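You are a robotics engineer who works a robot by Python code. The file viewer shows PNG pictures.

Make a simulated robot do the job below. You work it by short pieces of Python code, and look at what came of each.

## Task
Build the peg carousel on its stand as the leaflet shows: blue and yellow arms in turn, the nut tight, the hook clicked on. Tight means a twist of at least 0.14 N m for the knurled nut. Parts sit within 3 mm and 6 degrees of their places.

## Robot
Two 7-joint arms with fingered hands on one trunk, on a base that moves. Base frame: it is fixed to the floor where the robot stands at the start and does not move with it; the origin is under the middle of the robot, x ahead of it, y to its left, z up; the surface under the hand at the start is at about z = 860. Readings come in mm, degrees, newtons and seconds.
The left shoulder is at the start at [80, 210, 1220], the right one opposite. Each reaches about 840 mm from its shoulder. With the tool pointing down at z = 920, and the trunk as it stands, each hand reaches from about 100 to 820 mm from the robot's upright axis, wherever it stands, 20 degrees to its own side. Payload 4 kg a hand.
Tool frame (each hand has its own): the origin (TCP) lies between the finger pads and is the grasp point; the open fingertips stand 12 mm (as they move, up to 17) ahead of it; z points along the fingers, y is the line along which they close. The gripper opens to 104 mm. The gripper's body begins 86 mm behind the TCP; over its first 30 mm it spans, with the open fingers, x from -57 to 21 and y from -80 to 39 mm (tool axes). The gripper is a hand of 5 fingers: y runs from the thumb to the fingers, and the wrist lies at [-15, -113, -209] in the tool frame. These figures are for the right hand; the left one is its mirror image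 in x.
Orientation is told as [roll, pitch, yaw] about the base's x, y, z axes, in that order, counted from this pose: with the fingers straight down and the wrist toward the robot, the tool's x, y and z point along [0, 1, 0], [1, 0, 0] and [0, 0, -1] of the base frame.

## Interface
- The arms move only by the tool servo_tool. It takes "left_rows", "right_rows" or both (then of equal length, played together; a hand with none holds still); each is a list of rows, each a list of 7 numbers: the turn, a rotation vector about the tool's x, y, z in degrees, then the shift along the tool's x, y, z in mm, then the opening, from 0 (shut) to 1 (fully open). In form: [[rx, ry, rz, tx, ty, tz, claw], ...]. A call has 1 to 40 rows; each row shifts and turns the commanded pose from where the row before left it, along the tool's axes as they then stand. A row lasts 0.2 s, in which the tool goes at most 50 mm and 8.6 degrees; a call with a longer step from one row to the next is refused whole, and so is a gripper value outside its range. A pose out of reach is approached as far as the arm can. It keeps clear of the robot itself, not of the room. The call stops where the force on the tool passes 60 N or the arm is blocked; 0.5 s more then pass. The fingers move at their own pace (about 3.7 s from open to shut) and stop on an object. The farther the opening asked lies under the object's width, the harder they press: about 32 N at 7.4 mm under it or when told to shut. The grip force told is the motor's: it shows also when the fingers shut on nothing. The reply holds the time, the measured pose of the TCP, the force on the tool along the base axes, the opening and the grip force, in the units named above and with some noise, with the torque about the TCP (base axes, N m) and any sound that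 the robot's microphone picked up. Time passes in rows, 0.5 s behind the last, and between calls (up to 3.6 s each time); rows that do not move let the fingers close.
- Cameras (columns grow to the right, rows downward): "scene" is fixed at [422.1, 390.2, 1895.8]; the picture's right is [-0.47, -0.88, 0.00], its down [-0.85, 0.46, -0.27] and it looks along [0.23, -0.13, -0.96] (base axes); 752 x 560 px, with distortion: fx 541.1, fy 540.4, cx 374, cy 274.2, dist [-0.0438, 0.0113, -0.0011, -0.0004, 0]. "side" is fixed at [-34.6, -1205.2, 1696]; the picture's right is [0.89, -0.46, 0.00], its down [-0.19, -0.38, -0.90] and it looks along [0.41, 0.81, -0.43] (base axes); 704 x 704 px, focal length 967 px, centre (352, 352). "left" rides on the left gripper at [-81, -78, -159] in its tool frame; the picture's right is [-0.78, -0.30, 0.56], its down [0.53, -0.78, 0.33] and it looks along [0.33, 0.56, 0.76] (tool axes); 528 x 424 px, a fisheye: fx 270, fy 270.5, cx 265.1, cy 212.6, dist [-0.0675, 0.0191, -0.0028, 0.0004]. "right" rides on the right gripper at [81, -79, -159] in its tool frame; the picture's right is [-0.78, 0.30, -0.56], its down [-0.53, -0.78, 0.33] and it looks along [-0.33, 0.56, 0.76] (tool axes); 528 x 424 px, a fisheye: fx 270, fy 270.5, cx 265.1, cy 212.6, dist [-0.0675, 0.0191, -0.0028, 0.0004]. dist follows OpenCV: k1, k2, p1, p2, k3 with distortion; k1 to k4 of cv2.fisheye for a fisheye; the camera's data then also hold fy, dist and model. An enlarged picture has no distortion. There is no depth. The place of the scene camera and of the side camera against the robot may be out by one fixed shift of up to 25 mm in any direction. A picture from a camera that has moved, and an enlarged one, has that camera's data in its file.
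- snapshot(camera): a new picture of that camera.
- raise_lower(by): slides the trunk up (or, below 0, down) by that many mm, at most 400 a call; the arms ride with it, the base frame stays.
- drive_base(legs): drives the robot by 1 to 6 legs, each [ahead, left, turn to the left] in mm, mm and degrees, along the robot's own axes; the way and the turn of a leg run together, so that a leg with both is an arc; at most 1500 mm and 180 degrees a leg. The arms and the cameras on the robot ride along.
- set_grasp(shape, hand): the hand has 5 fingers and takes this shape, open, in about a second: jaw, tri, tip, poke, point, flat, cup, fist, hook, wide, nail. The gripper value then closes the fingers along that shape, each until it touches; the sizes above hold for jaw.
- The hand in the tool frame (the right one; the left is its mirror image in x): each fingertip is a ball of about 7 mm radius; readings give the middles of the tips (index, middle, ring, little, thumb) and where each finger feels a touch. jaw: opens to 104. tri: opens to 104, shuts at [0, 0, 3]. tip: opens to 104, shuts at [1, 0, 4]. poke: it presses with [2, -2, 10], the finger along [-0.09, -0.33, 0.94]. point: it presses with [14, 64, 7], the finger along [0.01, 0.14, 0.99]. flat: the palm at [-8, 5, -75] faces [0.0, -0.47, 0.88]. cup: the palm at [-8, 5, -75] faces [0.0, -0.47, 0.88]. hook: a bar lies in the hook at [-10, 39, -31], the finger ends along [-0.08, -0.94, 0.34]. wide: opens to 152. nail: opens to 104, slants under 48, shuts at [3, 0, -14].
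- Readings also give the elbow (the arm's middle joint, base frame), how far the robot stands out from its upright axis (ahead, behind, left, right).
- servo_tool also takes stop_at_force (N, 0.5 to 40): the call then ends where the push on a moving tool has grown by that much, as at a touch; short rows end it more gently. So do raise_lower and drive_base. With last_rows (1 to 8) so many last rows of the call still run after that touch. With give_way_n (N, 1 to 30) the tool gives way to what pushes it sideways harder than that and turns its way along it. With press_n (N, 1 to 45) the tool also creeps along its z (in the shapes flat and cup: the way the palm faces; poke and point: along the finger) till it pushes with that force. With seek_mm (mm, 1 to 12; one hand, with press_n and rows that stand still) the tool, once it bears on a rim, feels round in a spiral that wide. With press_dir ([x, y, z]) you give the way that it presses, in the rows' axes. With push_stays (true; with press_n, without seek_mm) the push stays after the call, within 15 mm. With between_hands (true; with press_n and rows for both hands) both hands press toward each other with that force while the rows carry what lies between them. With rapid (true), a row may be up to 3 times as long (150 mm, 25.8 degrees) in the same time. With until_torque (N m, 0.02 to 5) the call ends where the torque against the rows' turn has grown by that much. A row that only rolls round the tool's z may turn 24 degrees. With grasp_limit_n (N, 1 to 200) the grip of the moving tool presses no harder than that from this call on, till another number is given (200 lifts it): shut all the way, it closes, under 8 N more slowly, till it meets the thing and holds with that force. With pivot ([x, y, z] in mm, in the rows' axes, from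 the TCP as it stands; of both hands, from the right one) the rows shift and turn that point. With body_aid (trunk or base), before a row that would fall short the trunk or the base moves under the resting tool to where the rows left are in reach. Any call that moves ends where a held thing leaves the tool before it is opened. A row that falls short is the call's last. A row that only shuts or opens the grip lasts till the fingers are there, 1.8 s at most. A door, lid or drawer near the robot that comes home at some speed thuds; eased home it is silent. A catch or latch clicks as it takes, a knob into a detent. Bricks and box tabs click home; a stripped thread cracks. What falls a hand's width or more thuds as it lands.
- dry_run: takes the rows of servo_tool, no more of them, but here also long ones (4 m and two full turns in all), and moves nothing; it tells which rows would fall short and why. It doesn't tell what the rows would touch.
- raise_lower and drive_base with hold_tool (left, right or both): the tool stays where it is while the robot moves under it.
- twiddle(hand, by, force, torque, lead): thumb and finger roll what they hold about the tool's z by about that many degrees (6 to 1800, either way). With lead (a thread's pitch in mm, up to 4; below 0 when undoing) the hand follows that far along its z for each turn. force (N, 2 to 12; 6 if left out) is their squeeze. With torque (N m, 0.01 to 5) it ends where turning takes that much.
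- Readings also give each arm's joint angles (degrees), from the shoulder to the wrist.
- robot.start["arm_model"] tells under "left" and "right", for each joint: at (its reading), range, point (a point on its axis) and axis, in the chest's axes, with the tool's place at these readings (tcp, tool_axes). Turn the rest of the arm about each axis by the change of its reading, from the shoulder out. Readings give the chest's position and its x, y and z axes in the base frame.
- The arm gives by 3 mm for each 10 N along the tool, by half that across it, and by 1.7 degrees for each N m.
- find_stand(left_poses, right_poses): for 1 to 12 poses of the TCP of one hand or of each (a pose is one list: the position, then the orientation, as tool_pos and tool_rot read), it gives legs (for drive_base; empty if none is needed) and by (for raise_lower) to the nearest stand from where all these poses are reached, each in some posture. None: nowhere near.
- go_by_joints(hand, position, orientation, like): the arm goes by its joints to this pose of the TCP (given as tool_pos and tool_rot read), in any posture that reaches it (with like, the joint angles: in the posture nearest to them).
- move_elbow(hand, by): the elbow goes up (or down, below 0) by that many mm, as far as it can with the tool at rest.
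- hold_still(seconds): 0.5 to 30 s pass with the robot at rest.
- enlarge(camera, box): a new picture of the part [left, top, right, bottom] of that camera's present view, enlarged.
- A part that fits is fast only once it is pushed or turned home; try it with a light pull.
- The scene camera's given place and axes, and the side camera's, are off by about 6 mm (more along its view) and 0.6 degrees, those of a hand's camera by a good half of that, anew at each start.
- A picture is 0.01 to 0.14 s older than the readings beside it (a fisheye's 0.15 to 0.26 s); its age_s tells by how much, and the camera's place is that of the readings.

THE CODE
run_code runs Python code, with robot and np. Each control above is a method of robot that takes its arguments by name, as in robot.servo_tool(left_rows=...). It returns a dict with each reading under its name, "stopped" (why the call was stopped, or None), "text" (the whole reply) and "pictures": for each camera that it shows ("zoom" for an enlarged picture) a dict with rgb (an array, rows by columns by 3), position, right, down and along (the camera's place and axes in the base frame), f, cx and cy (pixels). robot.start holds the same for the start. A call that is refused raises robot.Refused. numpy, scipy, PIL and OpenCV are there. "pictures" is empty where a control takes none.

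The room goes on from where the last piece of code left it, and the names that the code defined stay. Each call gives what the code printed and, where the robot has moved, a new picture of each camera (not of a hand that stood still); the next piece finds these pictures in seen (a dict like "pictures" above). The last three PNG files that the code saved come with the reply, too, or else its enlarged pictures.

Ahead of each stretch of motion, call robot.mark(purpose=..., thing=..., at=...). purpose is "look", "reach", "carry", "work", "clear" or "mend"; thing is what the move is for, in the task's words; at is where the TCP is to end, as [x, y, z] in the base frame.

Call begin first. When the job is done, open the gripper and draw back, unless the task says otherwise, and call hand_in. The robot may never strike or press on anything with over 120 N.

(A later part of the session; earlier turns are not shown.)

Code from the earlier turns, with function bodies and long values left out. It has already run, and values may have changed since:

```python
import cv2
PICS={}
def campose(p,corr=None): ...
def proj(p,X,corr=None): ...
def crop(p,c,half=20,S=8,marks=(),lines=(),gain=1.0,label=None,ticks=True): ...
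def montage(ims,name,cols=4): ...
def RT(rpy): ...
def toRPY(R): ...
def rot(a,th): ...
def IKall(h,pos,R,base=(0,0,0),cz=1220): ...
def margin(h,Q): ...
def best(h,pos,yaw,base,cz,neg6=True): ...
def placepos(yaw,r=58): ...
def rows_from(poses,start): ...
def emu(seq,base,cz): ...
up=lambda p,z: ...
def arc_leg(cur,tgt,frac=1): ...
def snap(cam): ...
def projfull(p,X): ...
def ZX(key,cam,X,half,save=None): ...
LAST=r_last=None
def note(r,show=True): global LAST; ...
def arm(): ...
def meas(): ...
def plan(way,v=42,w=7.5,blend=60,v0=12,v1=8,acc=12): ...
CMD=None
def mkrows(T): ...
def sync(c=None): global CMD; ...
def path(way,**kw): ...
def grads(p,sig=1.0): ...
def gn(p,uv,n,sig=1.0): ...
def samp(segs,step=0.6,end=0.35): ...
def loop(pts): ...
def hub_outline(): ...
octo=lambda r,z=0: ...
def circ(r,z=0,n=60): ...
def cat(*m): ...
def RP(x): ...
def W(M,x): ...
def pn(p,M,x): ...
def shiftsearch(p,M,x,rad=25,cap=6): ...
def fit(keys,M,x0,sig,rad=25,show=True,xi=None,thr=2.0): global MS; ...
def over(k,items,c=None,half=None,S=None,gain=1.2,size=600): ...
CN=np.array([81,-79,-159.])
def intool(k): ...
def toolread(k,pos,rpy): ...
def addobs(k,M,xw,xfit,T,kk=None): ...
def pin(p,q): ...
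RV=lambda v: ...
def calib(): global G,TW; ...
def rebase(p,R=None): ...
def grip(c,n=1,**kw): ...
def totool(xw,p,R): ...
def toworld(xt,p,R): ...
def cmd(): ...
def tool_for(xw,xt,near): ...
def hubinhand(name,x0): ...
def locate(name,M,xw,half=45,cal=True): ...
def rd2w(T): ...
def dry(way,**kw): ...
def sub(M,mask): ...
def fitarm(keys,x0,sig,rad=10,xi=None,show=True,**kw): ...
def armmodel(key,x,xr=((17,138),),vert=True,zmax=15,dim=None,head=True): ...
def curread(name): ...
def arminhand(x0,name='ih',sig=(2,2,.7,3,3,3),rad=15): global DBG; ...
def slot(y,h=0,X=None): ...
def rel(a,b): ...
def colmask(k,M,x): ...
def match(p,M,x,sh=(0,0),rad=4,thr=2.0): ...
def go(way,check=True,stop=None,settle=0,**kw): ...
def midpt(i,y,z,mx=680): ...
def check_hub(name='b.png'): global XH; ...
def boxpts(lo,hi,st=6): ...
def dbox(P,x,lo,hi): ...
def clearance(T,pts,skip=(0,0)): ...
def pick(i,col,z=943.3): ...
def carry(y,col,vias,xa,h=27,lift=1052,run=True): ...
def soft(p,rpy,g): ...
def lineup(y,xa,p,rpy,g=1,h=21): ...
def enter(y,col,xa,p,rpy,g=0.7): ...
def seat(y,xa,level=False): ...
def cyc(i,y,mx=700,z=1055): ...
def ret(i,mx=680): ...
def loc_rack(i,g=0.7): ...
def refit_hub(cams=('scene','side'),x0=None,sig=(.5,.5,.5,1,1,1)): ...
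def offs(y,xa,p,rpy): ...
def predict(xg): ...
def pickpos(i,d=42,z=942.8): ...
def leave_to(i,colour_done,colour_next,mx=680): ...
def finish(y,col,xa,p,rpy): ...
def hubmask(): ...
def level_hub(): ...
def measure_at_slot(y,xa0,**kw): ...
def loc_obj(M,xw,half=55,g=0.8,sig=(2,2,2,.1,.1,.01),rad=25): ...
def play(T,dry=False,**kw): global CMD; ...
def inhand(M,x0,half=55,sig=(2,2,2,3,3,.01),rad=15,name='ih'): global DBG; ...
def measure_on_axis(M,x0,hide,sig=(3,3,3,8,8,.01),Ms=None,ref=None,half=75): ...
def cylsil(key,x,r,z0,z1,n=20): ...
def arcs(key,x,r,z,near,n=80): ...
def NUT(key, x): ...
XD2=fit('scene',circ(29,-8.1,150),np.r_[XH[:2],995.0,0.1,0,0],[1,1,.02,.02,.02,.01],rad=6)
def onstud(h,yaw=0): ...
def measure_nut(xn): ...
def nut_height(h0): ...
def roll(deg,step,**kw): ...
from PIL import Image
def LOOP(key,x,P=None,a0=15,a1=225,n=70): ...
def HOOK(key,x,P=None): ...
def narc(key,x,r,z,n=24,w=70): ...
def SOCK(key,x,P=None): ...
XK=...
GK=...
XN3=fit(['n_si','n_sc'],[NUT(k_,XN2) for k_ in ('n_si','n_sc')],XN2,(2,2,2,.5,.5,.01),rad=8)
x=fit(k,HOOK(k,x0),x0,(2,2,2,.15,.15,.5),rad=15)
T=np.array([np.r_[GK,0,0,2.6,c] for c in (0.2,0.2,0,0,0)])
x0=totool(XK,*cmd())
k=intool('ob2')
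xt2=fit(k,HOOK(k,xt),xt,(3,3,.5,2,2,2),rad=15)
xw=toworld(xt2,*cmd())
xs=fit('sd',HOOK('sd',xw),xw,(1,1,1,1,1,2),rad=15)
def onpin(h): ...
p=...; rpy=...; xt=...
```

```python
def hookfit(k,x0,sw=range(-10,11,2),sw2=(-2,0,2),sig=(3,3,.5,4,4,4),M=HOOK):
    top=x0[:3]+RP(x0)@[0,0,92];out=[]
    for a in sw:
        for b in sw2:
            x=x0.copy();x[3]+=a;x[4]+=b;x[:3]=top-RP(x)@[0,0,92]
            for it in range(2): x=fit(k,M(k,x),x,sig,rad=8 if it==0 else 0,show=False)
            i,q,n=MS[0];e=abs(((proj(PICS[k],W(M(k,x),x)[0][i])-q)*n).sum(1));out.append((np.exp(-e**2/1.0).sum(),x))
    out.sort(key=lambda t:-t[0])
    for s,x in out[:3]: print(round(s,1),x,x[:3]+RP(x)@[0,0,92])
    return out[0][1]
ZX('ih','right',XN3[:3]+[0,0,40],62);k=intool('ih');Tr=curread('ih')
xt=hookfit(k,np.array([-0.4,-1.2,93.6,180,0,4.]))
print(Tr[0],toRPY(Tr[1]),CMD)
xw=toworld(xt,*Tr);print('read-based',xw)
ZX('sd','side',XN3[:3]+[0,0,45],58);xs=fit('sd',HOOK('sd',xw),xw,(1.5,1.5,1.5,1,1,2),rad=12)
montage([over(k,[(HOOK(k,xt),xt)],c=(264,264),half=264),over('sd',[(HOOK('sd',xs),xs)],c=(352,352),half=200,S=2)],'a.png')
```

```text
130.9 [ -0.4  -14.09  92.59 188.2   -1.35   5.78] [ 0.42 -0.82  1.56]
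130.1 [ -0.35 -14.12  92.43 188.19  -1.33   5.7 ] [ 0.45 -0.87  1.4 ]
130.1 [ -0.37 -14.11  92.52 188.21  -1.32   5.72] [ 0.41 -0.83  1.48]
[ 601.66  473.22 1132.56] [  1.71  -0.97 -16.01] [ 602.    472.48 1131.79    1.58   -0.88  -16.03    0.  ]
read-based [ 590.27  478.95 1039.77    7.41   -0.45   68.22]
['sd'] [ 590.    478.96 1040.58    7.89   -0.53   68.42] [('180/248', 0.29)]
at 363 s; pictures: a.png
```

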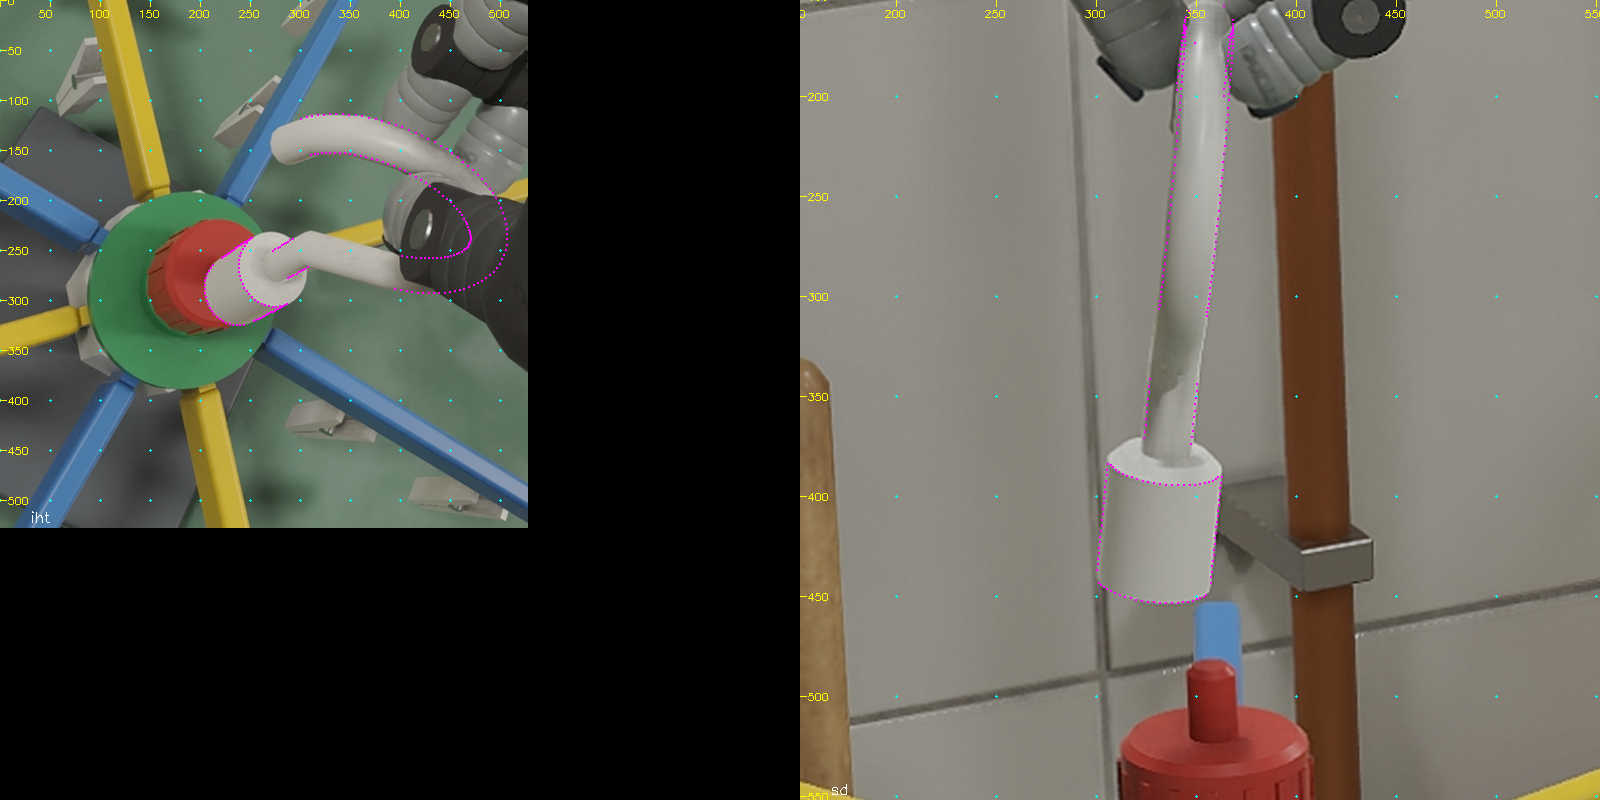

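```python
def meas(xt0):
    ZX('ih','right',XN3[:3]+[0,0,30],62);k=intool('ih');Tr=curread('ih');ZX('sd','side',XN3[:3]+[0,0,35],58)
    xt=hookfit(k,xt0,sw=(-2,0,2,4),sw2=(0,))
    xw=toworld(xt,*Tr);xs=fit('sd',HOOK('sd',xw),xw,(1.,1.,1.5,1,.5,2),rad=12)
    # disc as reference in the hand camera
    hide=np.vstack([circ(10,0)[0],circ(10,20)[0],circ(5,45)[0]]);Mr=circ(29,-8.1,150)
    hull=cv2.convexHull(proj(PICS[k],hide@RP(xt).T+xt[:3]).astype(np.float32));h0_=totool(XD2,*Tr)
    Mh=sub(Mr,np.array([cv2.pointPolygonTest(hull,(float(u),float(v)),True)<-5 for u,v in proj(PICS[k],W(Mr,h0_)[0])]))
    xh_=fit(k,Mh,h0_,(1.5,1.5,.5,.12,.12,.01),rad=15);p,rpy=tool_for(XD2,xh_,CMD[5]);xh=toworld(xt,p,RT(rpy))
    print('rel pin top: read',xw[:3]-XN3[:3],'hand',xh[:3]-XN3[:3],'side',xs[:3]-XN3[:3],'tilt',xs[3:])
    # intersect the two lines of sight through the socket mouth
    c1=p+RT(rpy)@CN;c2=campose(PICS['sd'])[1];A=np.zeros((3,3));b=np.zeros(3)
    for c,X in ((c1,xh[:3]),(c2,xs[:3])):
        d=(X-c)/np.linalg.norm(X-c);Pm=np.eye(3)-np.outer(d,d);A+=Pm;b+=Pm@X
    X=np.linalg.solve(A,b);print('fused',X-XN3[:3])
    montage([over(k,[(HOOK(k,xt),xt),(Mh,xh_)],c=(264,264),half=264),over('sd',[(HOOK('sd',xs),xs)],c=(352,352),half=180,S=2)],'a.png')
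    xf=np.r_[X,(xs[3:]+xh[3:])/2];return (xt,xf)+tool_for(xf,xt,CMD[5])
xt,xf,p,rpy=meas(xt);soft(p,rpy,0.9)
p,rpy=tool_for(onpin(4),xt,-15);print(p,rpy)
go([(p,rpy,0)],v=12,w=3,v0=5,v1=3,acc=5,settle=2)
xt,xf,p,rpy=meas(xt)
```

```text
129.6 [ -0.27 -14.16  92.25 188.19  -1.23   5.82] [ 0.35 -0.92  1.21]
129.3 [ -0.14 -14.26  91.75 188.09  -1.29   5.7 ] [ 0.62 -1.17  0.69]
128.1 [ -0.45 -14.03  92.86 188.23  -1.32   5.98] [ 0.27 -0.72  1.84]
['sd'] [ 590.04  479.09 1040.55    7.97   -0.55   68.51] [('177/248', 0.28)]
['iht'] [ -1.88  -6.49 137.46 178.68  -1.37  74.02] [('97/124', 0.66)]
rel pin top: read [-7.79  3.04 13.74] hand [-8.47  2.1  13.73] side [-7.98  3.05 14.18] tilt [ 7.97 -0.55 68.51]
fused [-8.43  2.29 14.44]
[ 598.66  475.55 1123.7 ] [  0.39  -8.27 -11.52]
t 365.0 pos [595.2, 473.0, 1125.4] rot [0.3, -8.6, -11.4] F [0.7, 0.8, 0.6] T [0.01, 0.01, 0.0] w 4.6 g 12.6 stop None right joints allow a turn about the tool's z of: [150.0, -100.0]
   right_mean force [-0.29, 0.13, -0.22]
   right_touch [[9.0, 3.5, 4.0], [-8.7, 2.6, 3.1], None, None, [-0.6, -4.6, 2.2]]
129.2 [ -0.57 -13.48  93.1  187.82  -1.4    6.04] [ 0.33 -0.8   1.98]
128.9 [ -0.62 -13.44  93.3  187.86  -1.37   6.08] [ 0.22 -0.7   2.19]
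71.8 [  1.51 -16.61  92.95 190.05  -0.7    4.24] [ 1.44 -0.51  2.37]
['sd'] [ 599.03  474.77 1031.65   -0.44    0.1    72.91] [('180/248', 0.4)]
['iht'] [  -0.07  -20.03  128.44 -178.42   -8.55   78.27] [('118/127', 0.17)]
rel pin top: read [ 0.8  -1.43  4.4 ] hand [ 0.53 -1.33  4.54] side [ 1.02 -1.28  5.27] tilt [-0.44  0.1  72.91]
fused [ 0.7  -1.21  5.13]
at 365 s; pictures: scene, right, side, a.png
```

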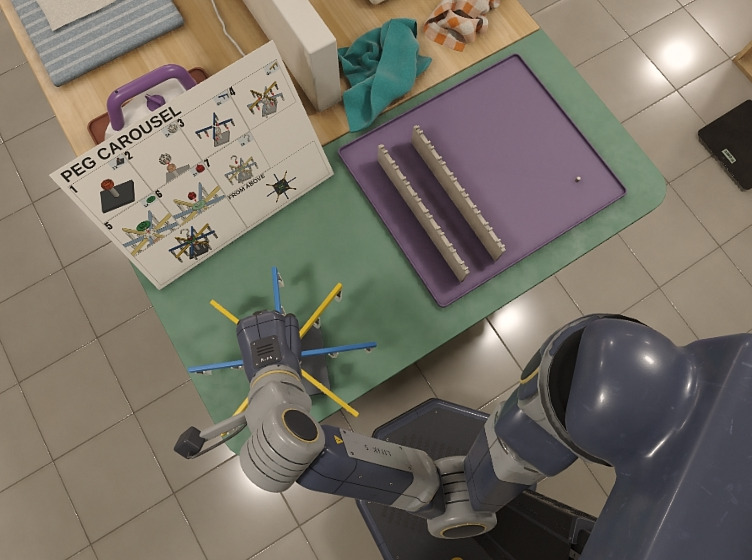

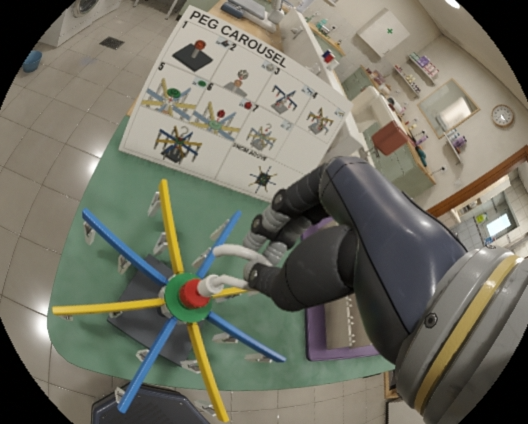

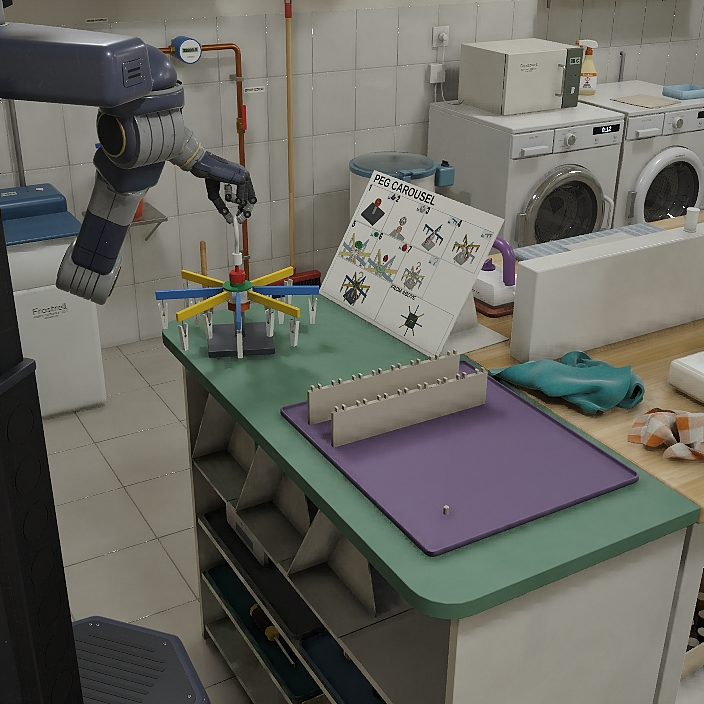

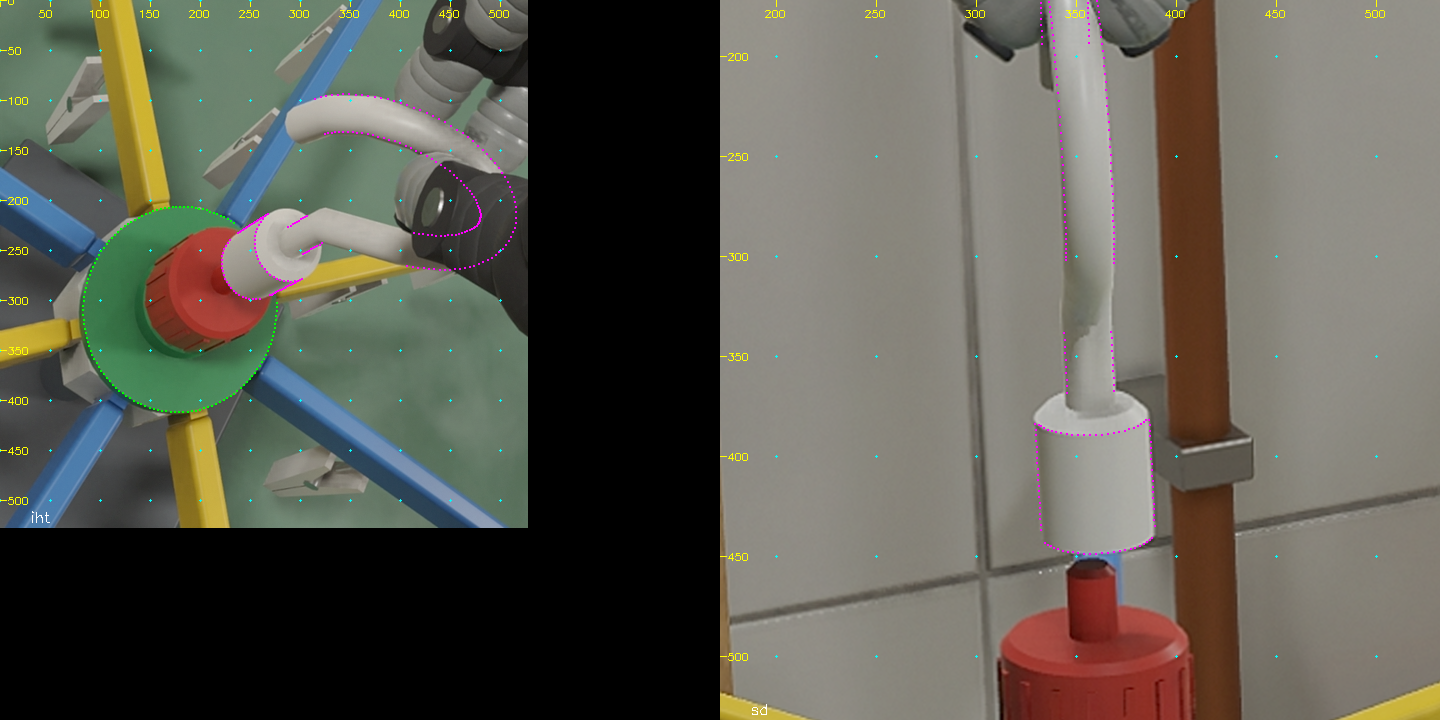

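```python
rp=CMD[3:6].copy();d=xf[:3]-XN3[:3]+[0.15,0,0];P0=CMD[:3]-d   # TCP with the mouth level with the pin's top
go([(P0+[0,0,1.5],rp,0),(P0+[0,0,-6],rp,0)],v=1.5,v0=1.5,v1=1.5,acc=1,blend=1,stop=3,settle=2)
xt,xf,p,rpy=meas(xt)
```

```text
t 367.2 pos [595.9, 475.2, 1113.2] rot [0.3, -8.6, -11.4] F [-0.1, -0.3, 0.6] T [-0.02, 0.05, -0.01] w 4.6 g 12.0 stop None right joints allow a turn about the tool's z of: [150.0, -100.0]
   right_mean force [-0.22, 0.03, -0.08]
   right_touch [[9.1, 3.0, 4.4], [-8.6, 1.6, 2.7], None, None, [-0.5, -5.1, 2.5]]
130.6 [ -0.97 -13.71  93.59 188.1   -1.58   6.12] [ 0.14 -0.56  2.54]
130.2 [ -0.99 -13.69  93.69 188.13  -1.53   6.12] [ 0.04 -0.49  2.65]
127.8 [ -0.72 -13.89  92.69 187.95  -1.6    5.9 ] [ 0.5  -0.98  1.61]
['sd'] [ 598.67  476.08 1019.85   -0.29    0.38   73.01] [('182/248', 0.39)]
['iht'] [  -1.11  -18.63  117.17 -178.42   -8.54   78.27] [('114/127', 0.22)]
rel pin top: read [ 0.73 -0.34 -7.99] hand [ 0.82 -0.69 -7.33] side [ 0.66  0.03 -6.52] tilt [-0.29  0.38 73.01]
fused [ 0.51 -0.31 -6.39]
at 367 s; pictures: scene, right, side, a.png
```

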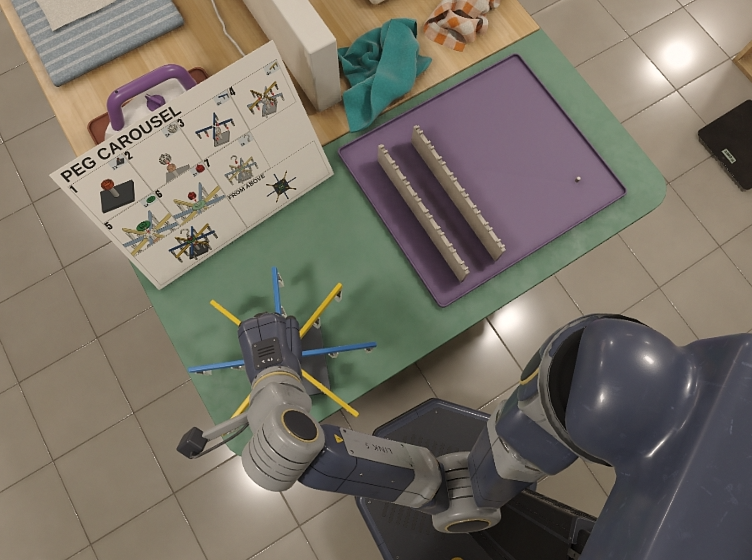

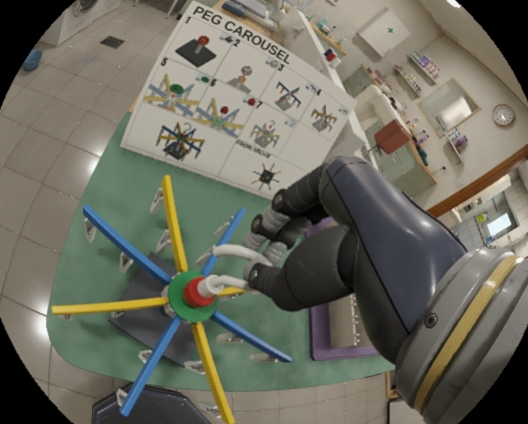

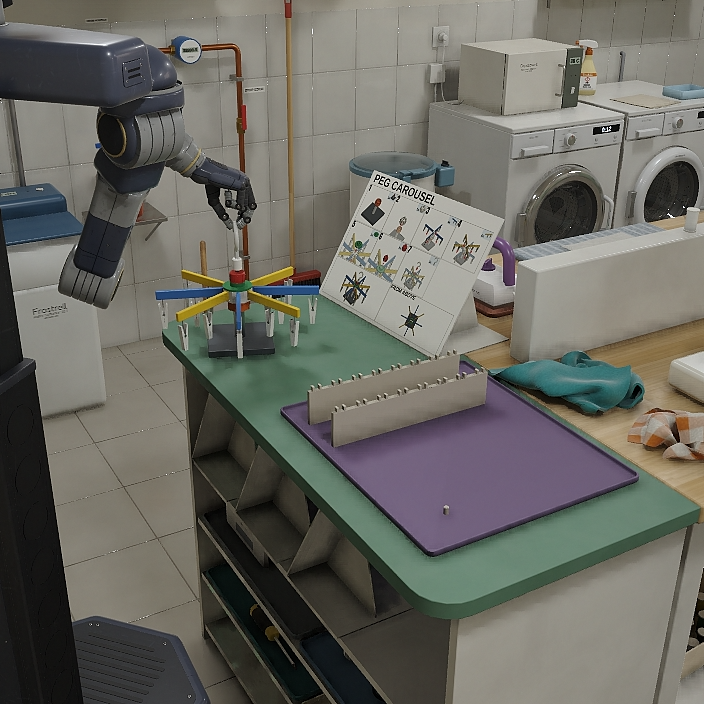

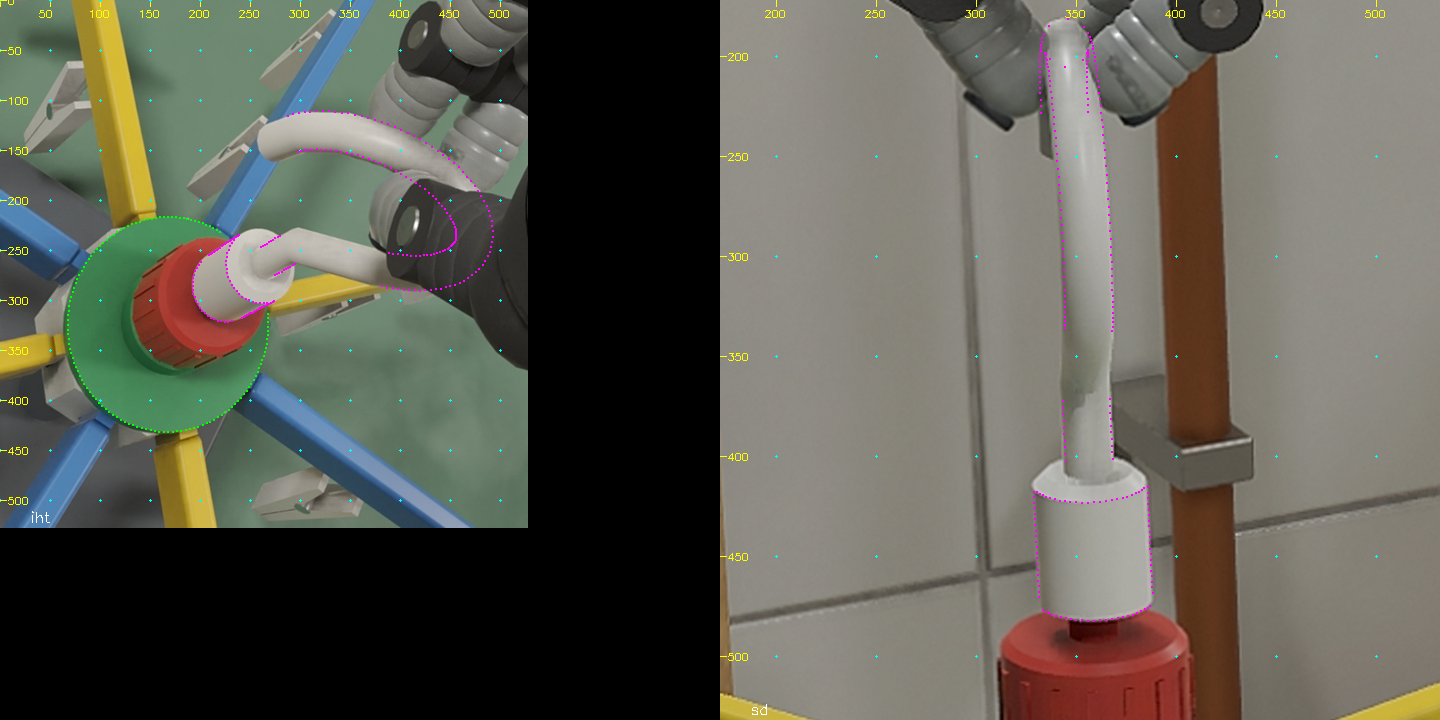

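```python
robot.mark(purpose='work',thing='hook',at=[598,476,1107])
P1=CMD[:3]+[-0.3,0,-5.8]
T=path([(P1+[0,0,-3],rp,0)],v=1.2,v0=1.2,v1=0.8,acc=1);T=np.vstack([T,T[-1],T[-1]])
r=play(T,grasp_limit_n=17,stop_at_force=14)
xt,xf,p,rpy=meas(xt)
```

```text
t 369.4 pos [595.9, 474.8, 1106.5] rot [0.4, -8.8, -11.4] F [1.5, 0.5, 5.7] T [-0.01, 0.0, 0.01] w 3.9 g 17.3 stop None right joints allow a turn about the tool's z of: [150.0, -110.0] heard: snap
   right_mean force [0.27, -0.18, 5.06]
   right_touch [[8.9, 3.1, 2.7], [-8.0, 1.8, 2.3], None, None, [0.5, -5.3, 0.8]]
132.8 [ -1.12 -13.97  92.42 188.33  -1.37   5.61] [-0.26 -0.49  1.42]
132.6 [ -1.21 -13.9   92.76 188.4   -1.31   5.67] [-0.47 -0.32  1.77]
130.8 [ -1.26 -13.85  92.99 188.45  -1.27   5.72] [-0.6  -0.2   2.01]
['sd'] [ 597.82  476.08 1014.35   -0.08    0.22   73.36] [('185/248', 0.41)]
['iht'] [  -1.01  -17.55  110.32 -178.45   -8.75   78.27] [('116/127', 0.19)]
rel pin top: read [  1.09  -0.68 -13.48] hand [  0.26  -0.83 -13.14] side [ -0.2    0.03 -12.02] tilt [-0.08  0.22 73.36]
fused [ -0.25  -0.28 -11.88]
at 369 s; pictures: scene, right, side, a.png
```

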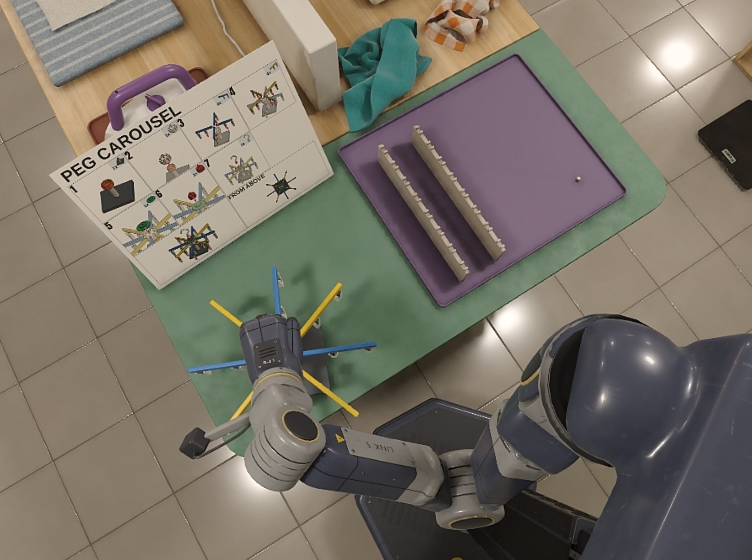

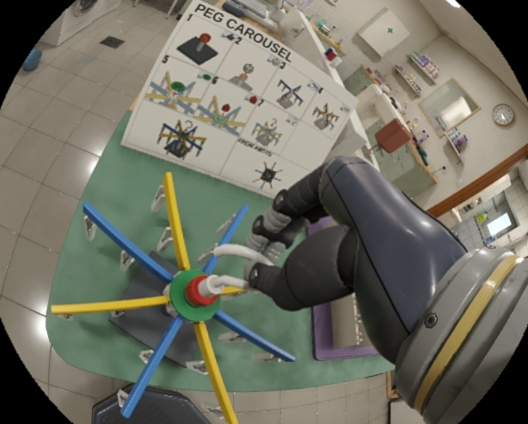

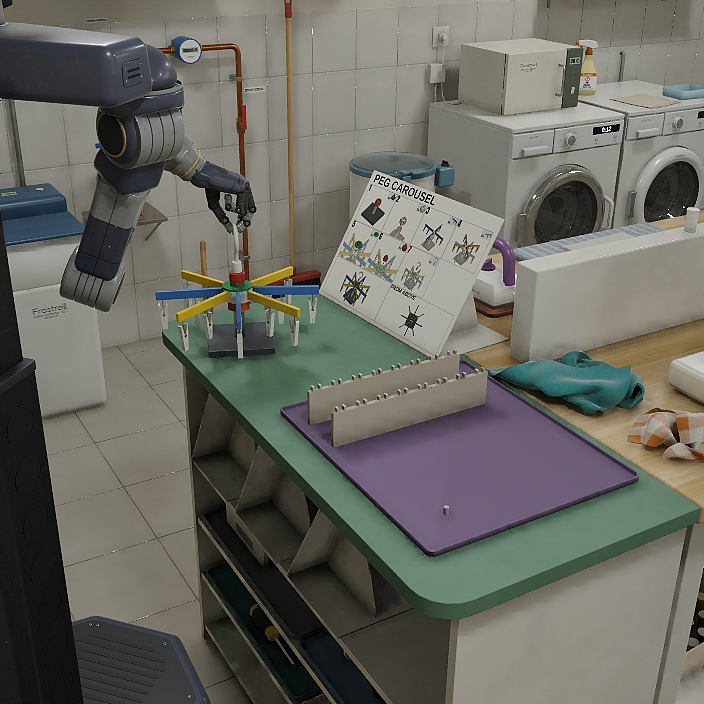

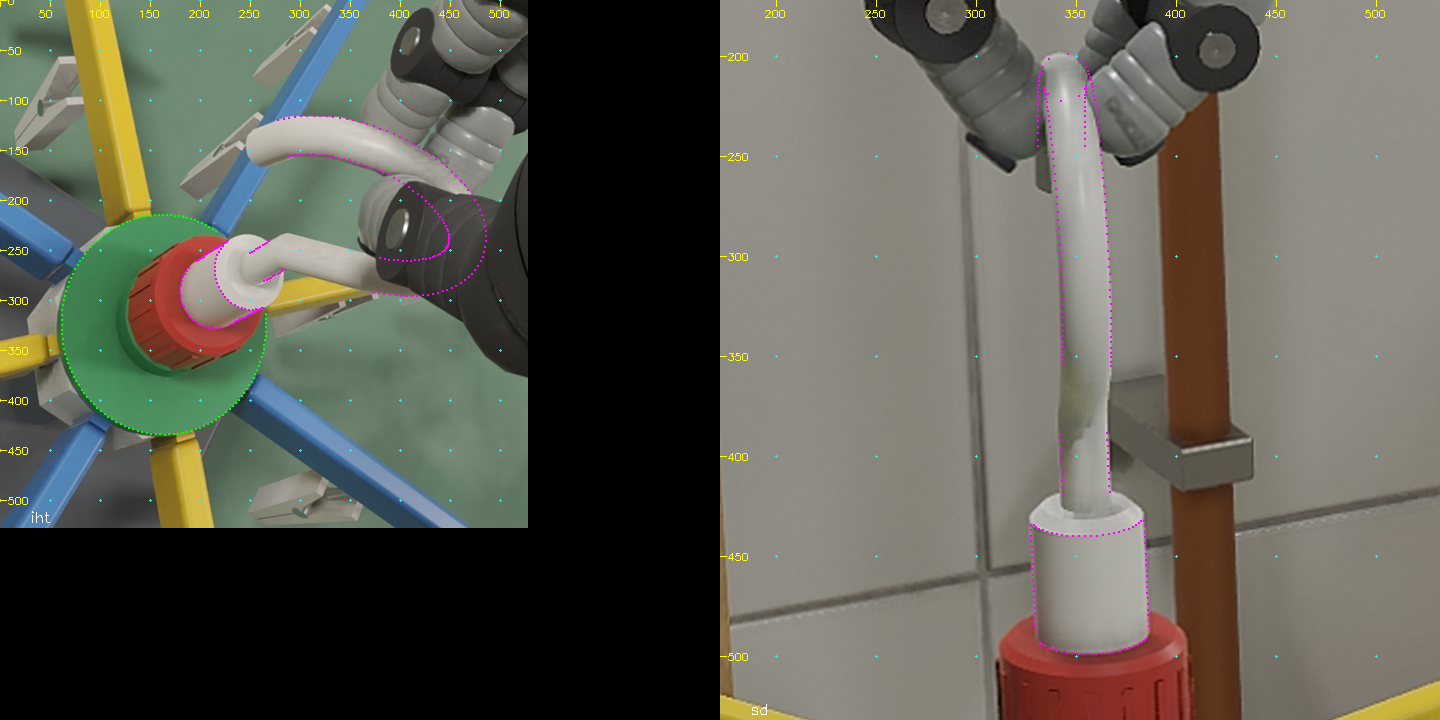

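```python
robot.mark(purpose='work',thing='hook',at=[598,476,1110])
go([(P1+[0,0,2.0],rp,0)],v=1.5,v0=1.5,v1=1,acc=1,settle=3)
ZX('sd','side',XN3[:3]+[0,0,15],58)
xs=fit('sd',HOOK('sd',xf),xf,(.3,.3,2,.5,.3,1),rad=10)
def NB(k,x): return cat(arcs(k,x,15,-13.7,True),arcs(k,x,15,-31.2,True))
xn=fit('sd',NB('sd',XN3),XN3,(.3,.3,2,.1,.1,.01),rad=10);print(xs[2]-XN3[2],xn[2]-XN3[2])
montage([over('sd',[(HOOK('sd',xs),xs),(NB('sd',xn),xn)],c=(352,420),half=200,S=2)],'a.png')
```

```text
t 371.3 pos [593.6, 474.7, 1108.3] rot [0.2, -8.6, -11.3] F [-0.3, 0.0, -2.8] T [-0.01, 0.02, -0.01] w 4.8 g 17.0 stop None right joints allow a turn about the tool's z of: [150.0, -100.0]
   right_mean force [0.18, 0.15, -2.4]
   right_touch [[9.0, 3.1, 3.6], [-11.2, 1.6, 3.4], None, None, [-0.6, -4.4, 2.2]]
['sd'] [ 597.54  475.86 1014.55   -0.41    0.07   74.02] [('194/248', 0.32)]
['sd'] [ 597.56  476.22 1026.43    0.02   -0.07   15.  ] [('64/64', 0.16)]
-11.829417668516953 0.05330355451610558
at 371 s; pictures: scene, side, a.png
```

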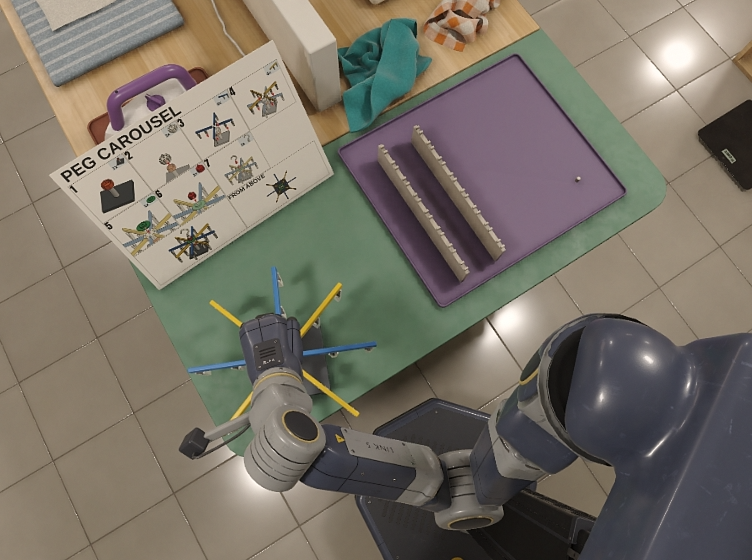

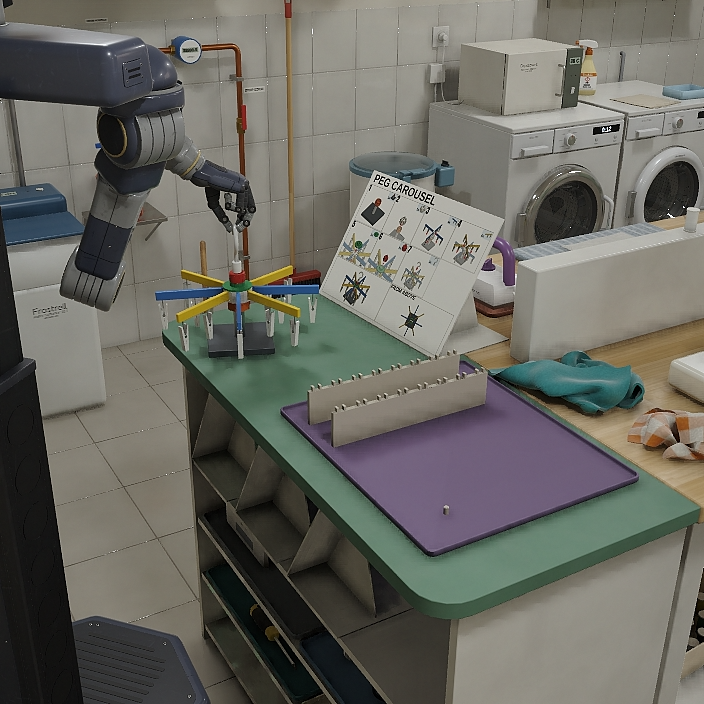

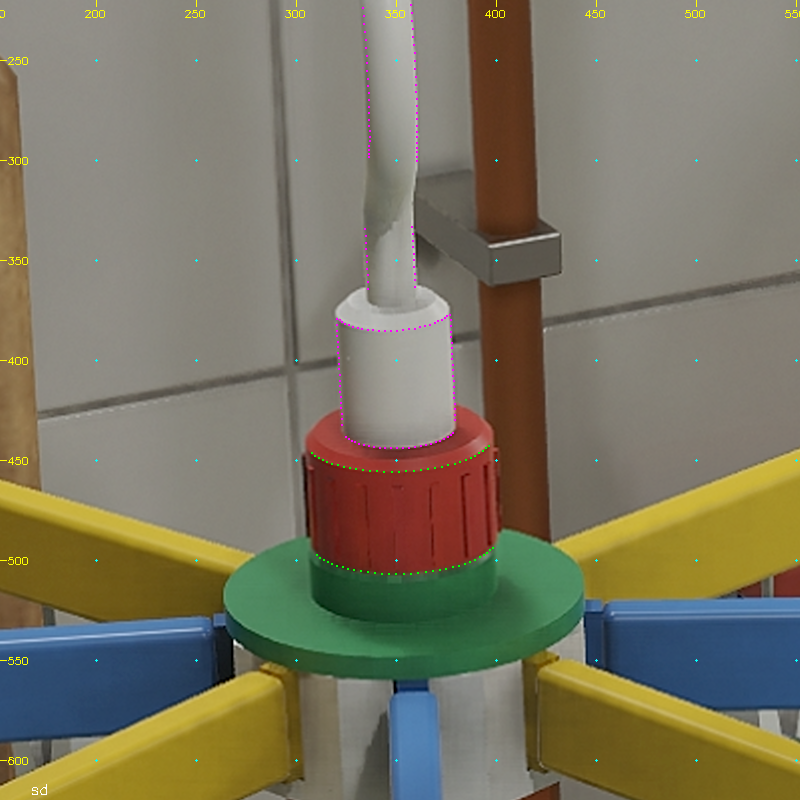

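```python
robot.mark(purpose='clear',thing='hook',at=[640,330,1220])
P2=P1+[0.3,0,0.3]
play(np.array([np.r_[P2,rp,0],np.r_[P2,rp,0],np.r_[P2,rp,0.3]]))
go([(P2+[0,0,60],[0,-4,-11],0.55),([640,330,1220],[0,0,-5],1.0)],blend=40,settle=2)
ZX('f_si','side',[598,476,985],100);ZX('f_sc','scene',[598,476,985],140)
Image.fromarray(PICS['f_si']['rgb']).save('a.png');Image.fromarray(PICS['f_sc']['rgb']).save('b.png')
ZX('n_si','side',XN3[:3],58);ZX('n_sc','scene',XN3[:3],63);kk=['n_si','n_sc']
xs=fit(kk,[HOOK(k_,xf) for k_ in kk],xf,(1,1,2,1,1,2),rad=10)
xn=fit(kk,[NB(k_,XN3) for k_ in kk],XN3,(1,1,2,.3,.3,.01),rad=10);print(xs[:3]-xn[:3],xn[:3]-XN3[:3])
montage([crop('n_si',(352,380),260,2,ticks=False)],'c.png')
```

```text
t 373.2 pos [594.0, 474.9, 1108.0] rot [0.2, -8.6, -11.3] F [-0.2, 0.4, 0.8] T [0.01, 0.0, -0.03] w 32.0 g 0.1 stop None right joints allow a turn about the tool's z of: [150.0, -100.0]
   right_mean force [0.02, -0.02, -0.23]
t 375.4 pos [636.7, 327.7, 1221.1] rot [-0.3, -0.3, -5.1] F [0.4, 0.1, 0.3] T [0.0, -0.01, 0.03] w 98.7 g 0.1 stop None right joints allow a turn about the tool's z of: [160.0, -120.0]
   right_mean force [0.1, 0.13, -0.4]
['n_si', 'n_sc'] [ 598.05  475.99 1014.42    0.01    0.06   74.11] [('213/248', 0.44), ('173/248', 0.27)]
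['n_si', 'n_sc'] [ 598.    475.96 1026.41    0.05    0.06   15.  ] [('64/64', 0.1), ('52/64', 0.15)]
[  0.05   0.03 -11.99] [-0.01 -0.09  0.03]
at 375 s; pictures: scene, right, side, a.png, b.png, c.png
```

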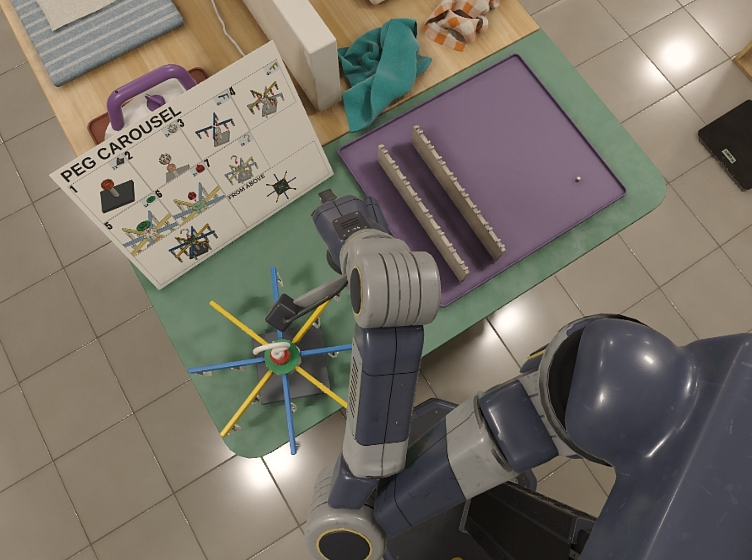

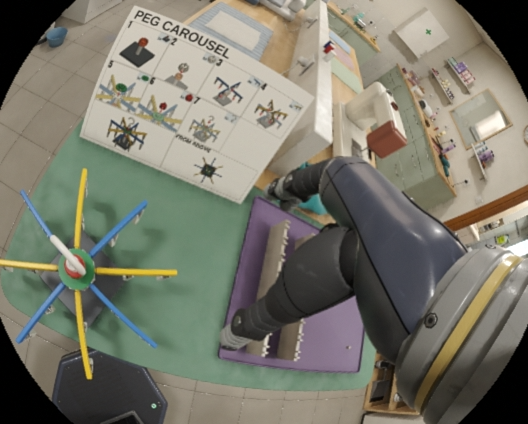

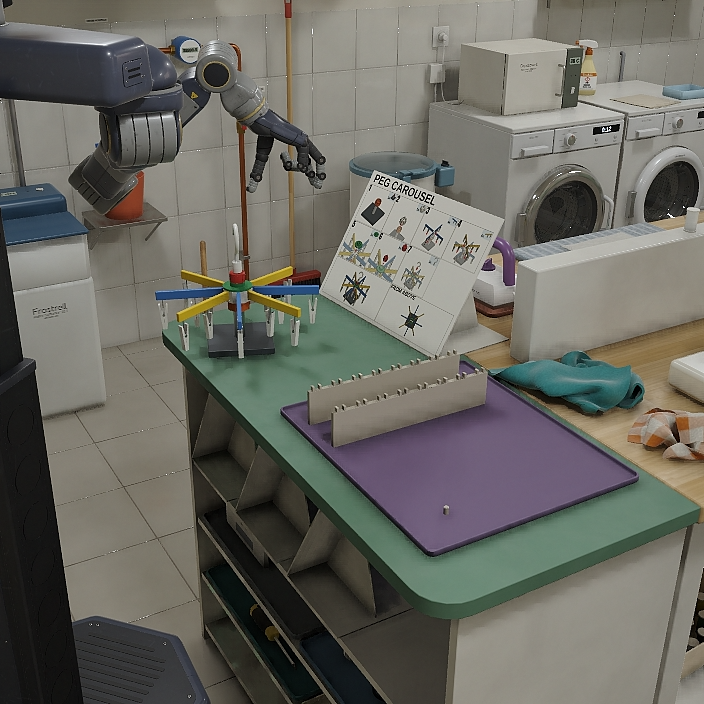

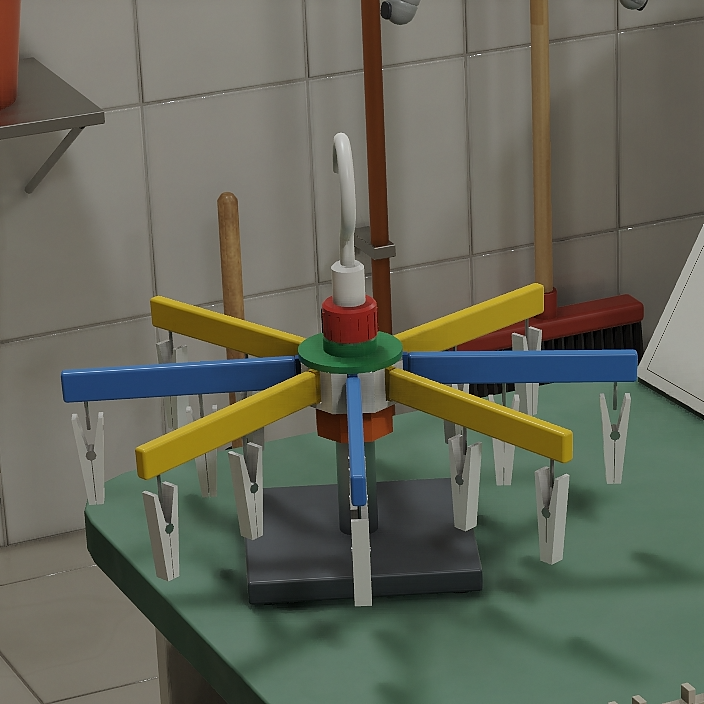

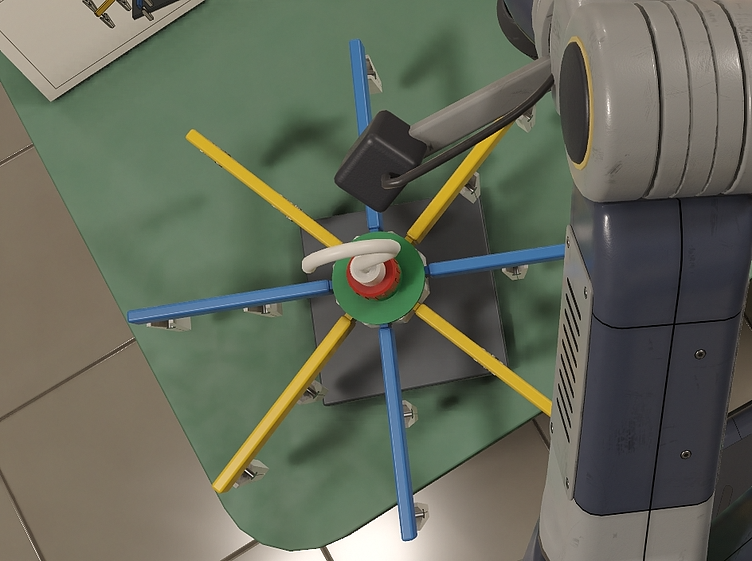

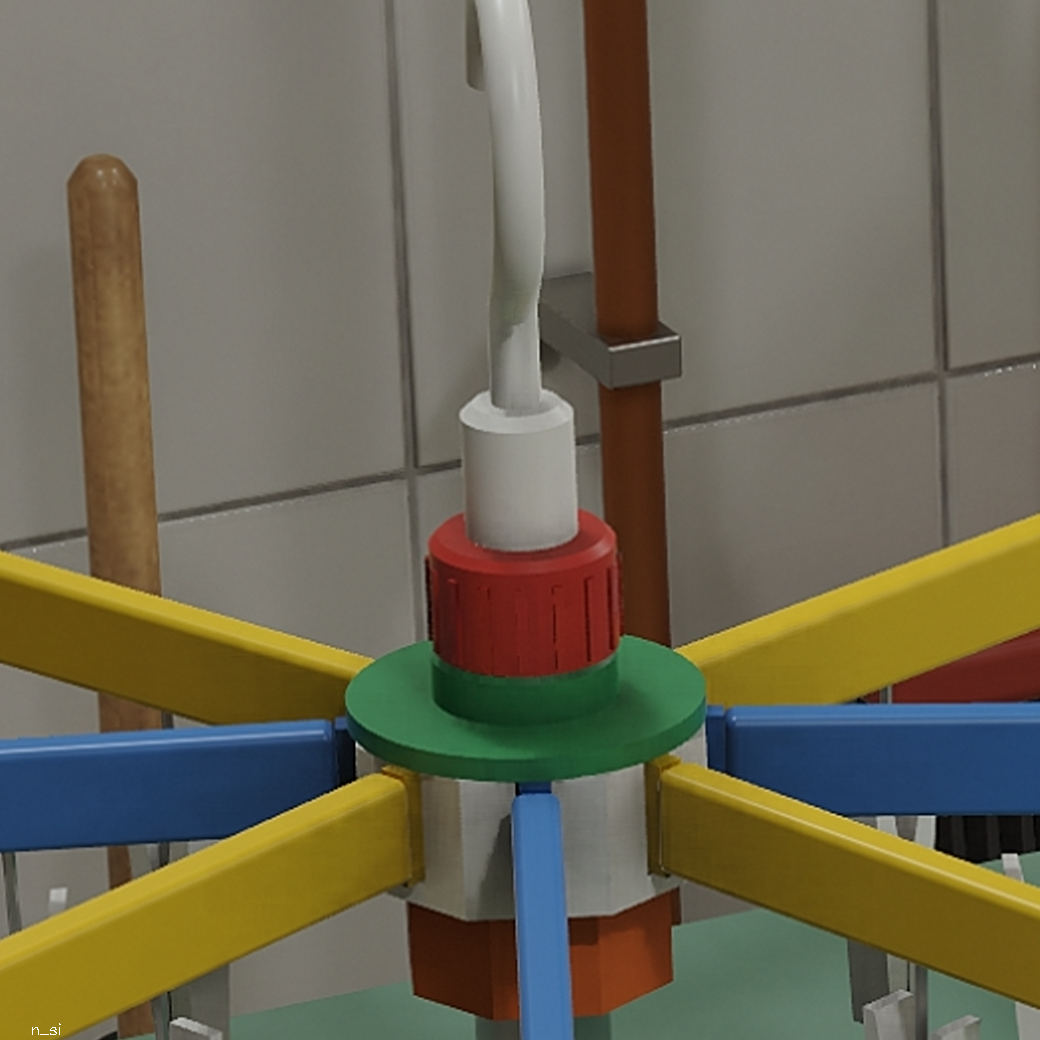

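Request:
hand_in()

```text
Handed in.
```

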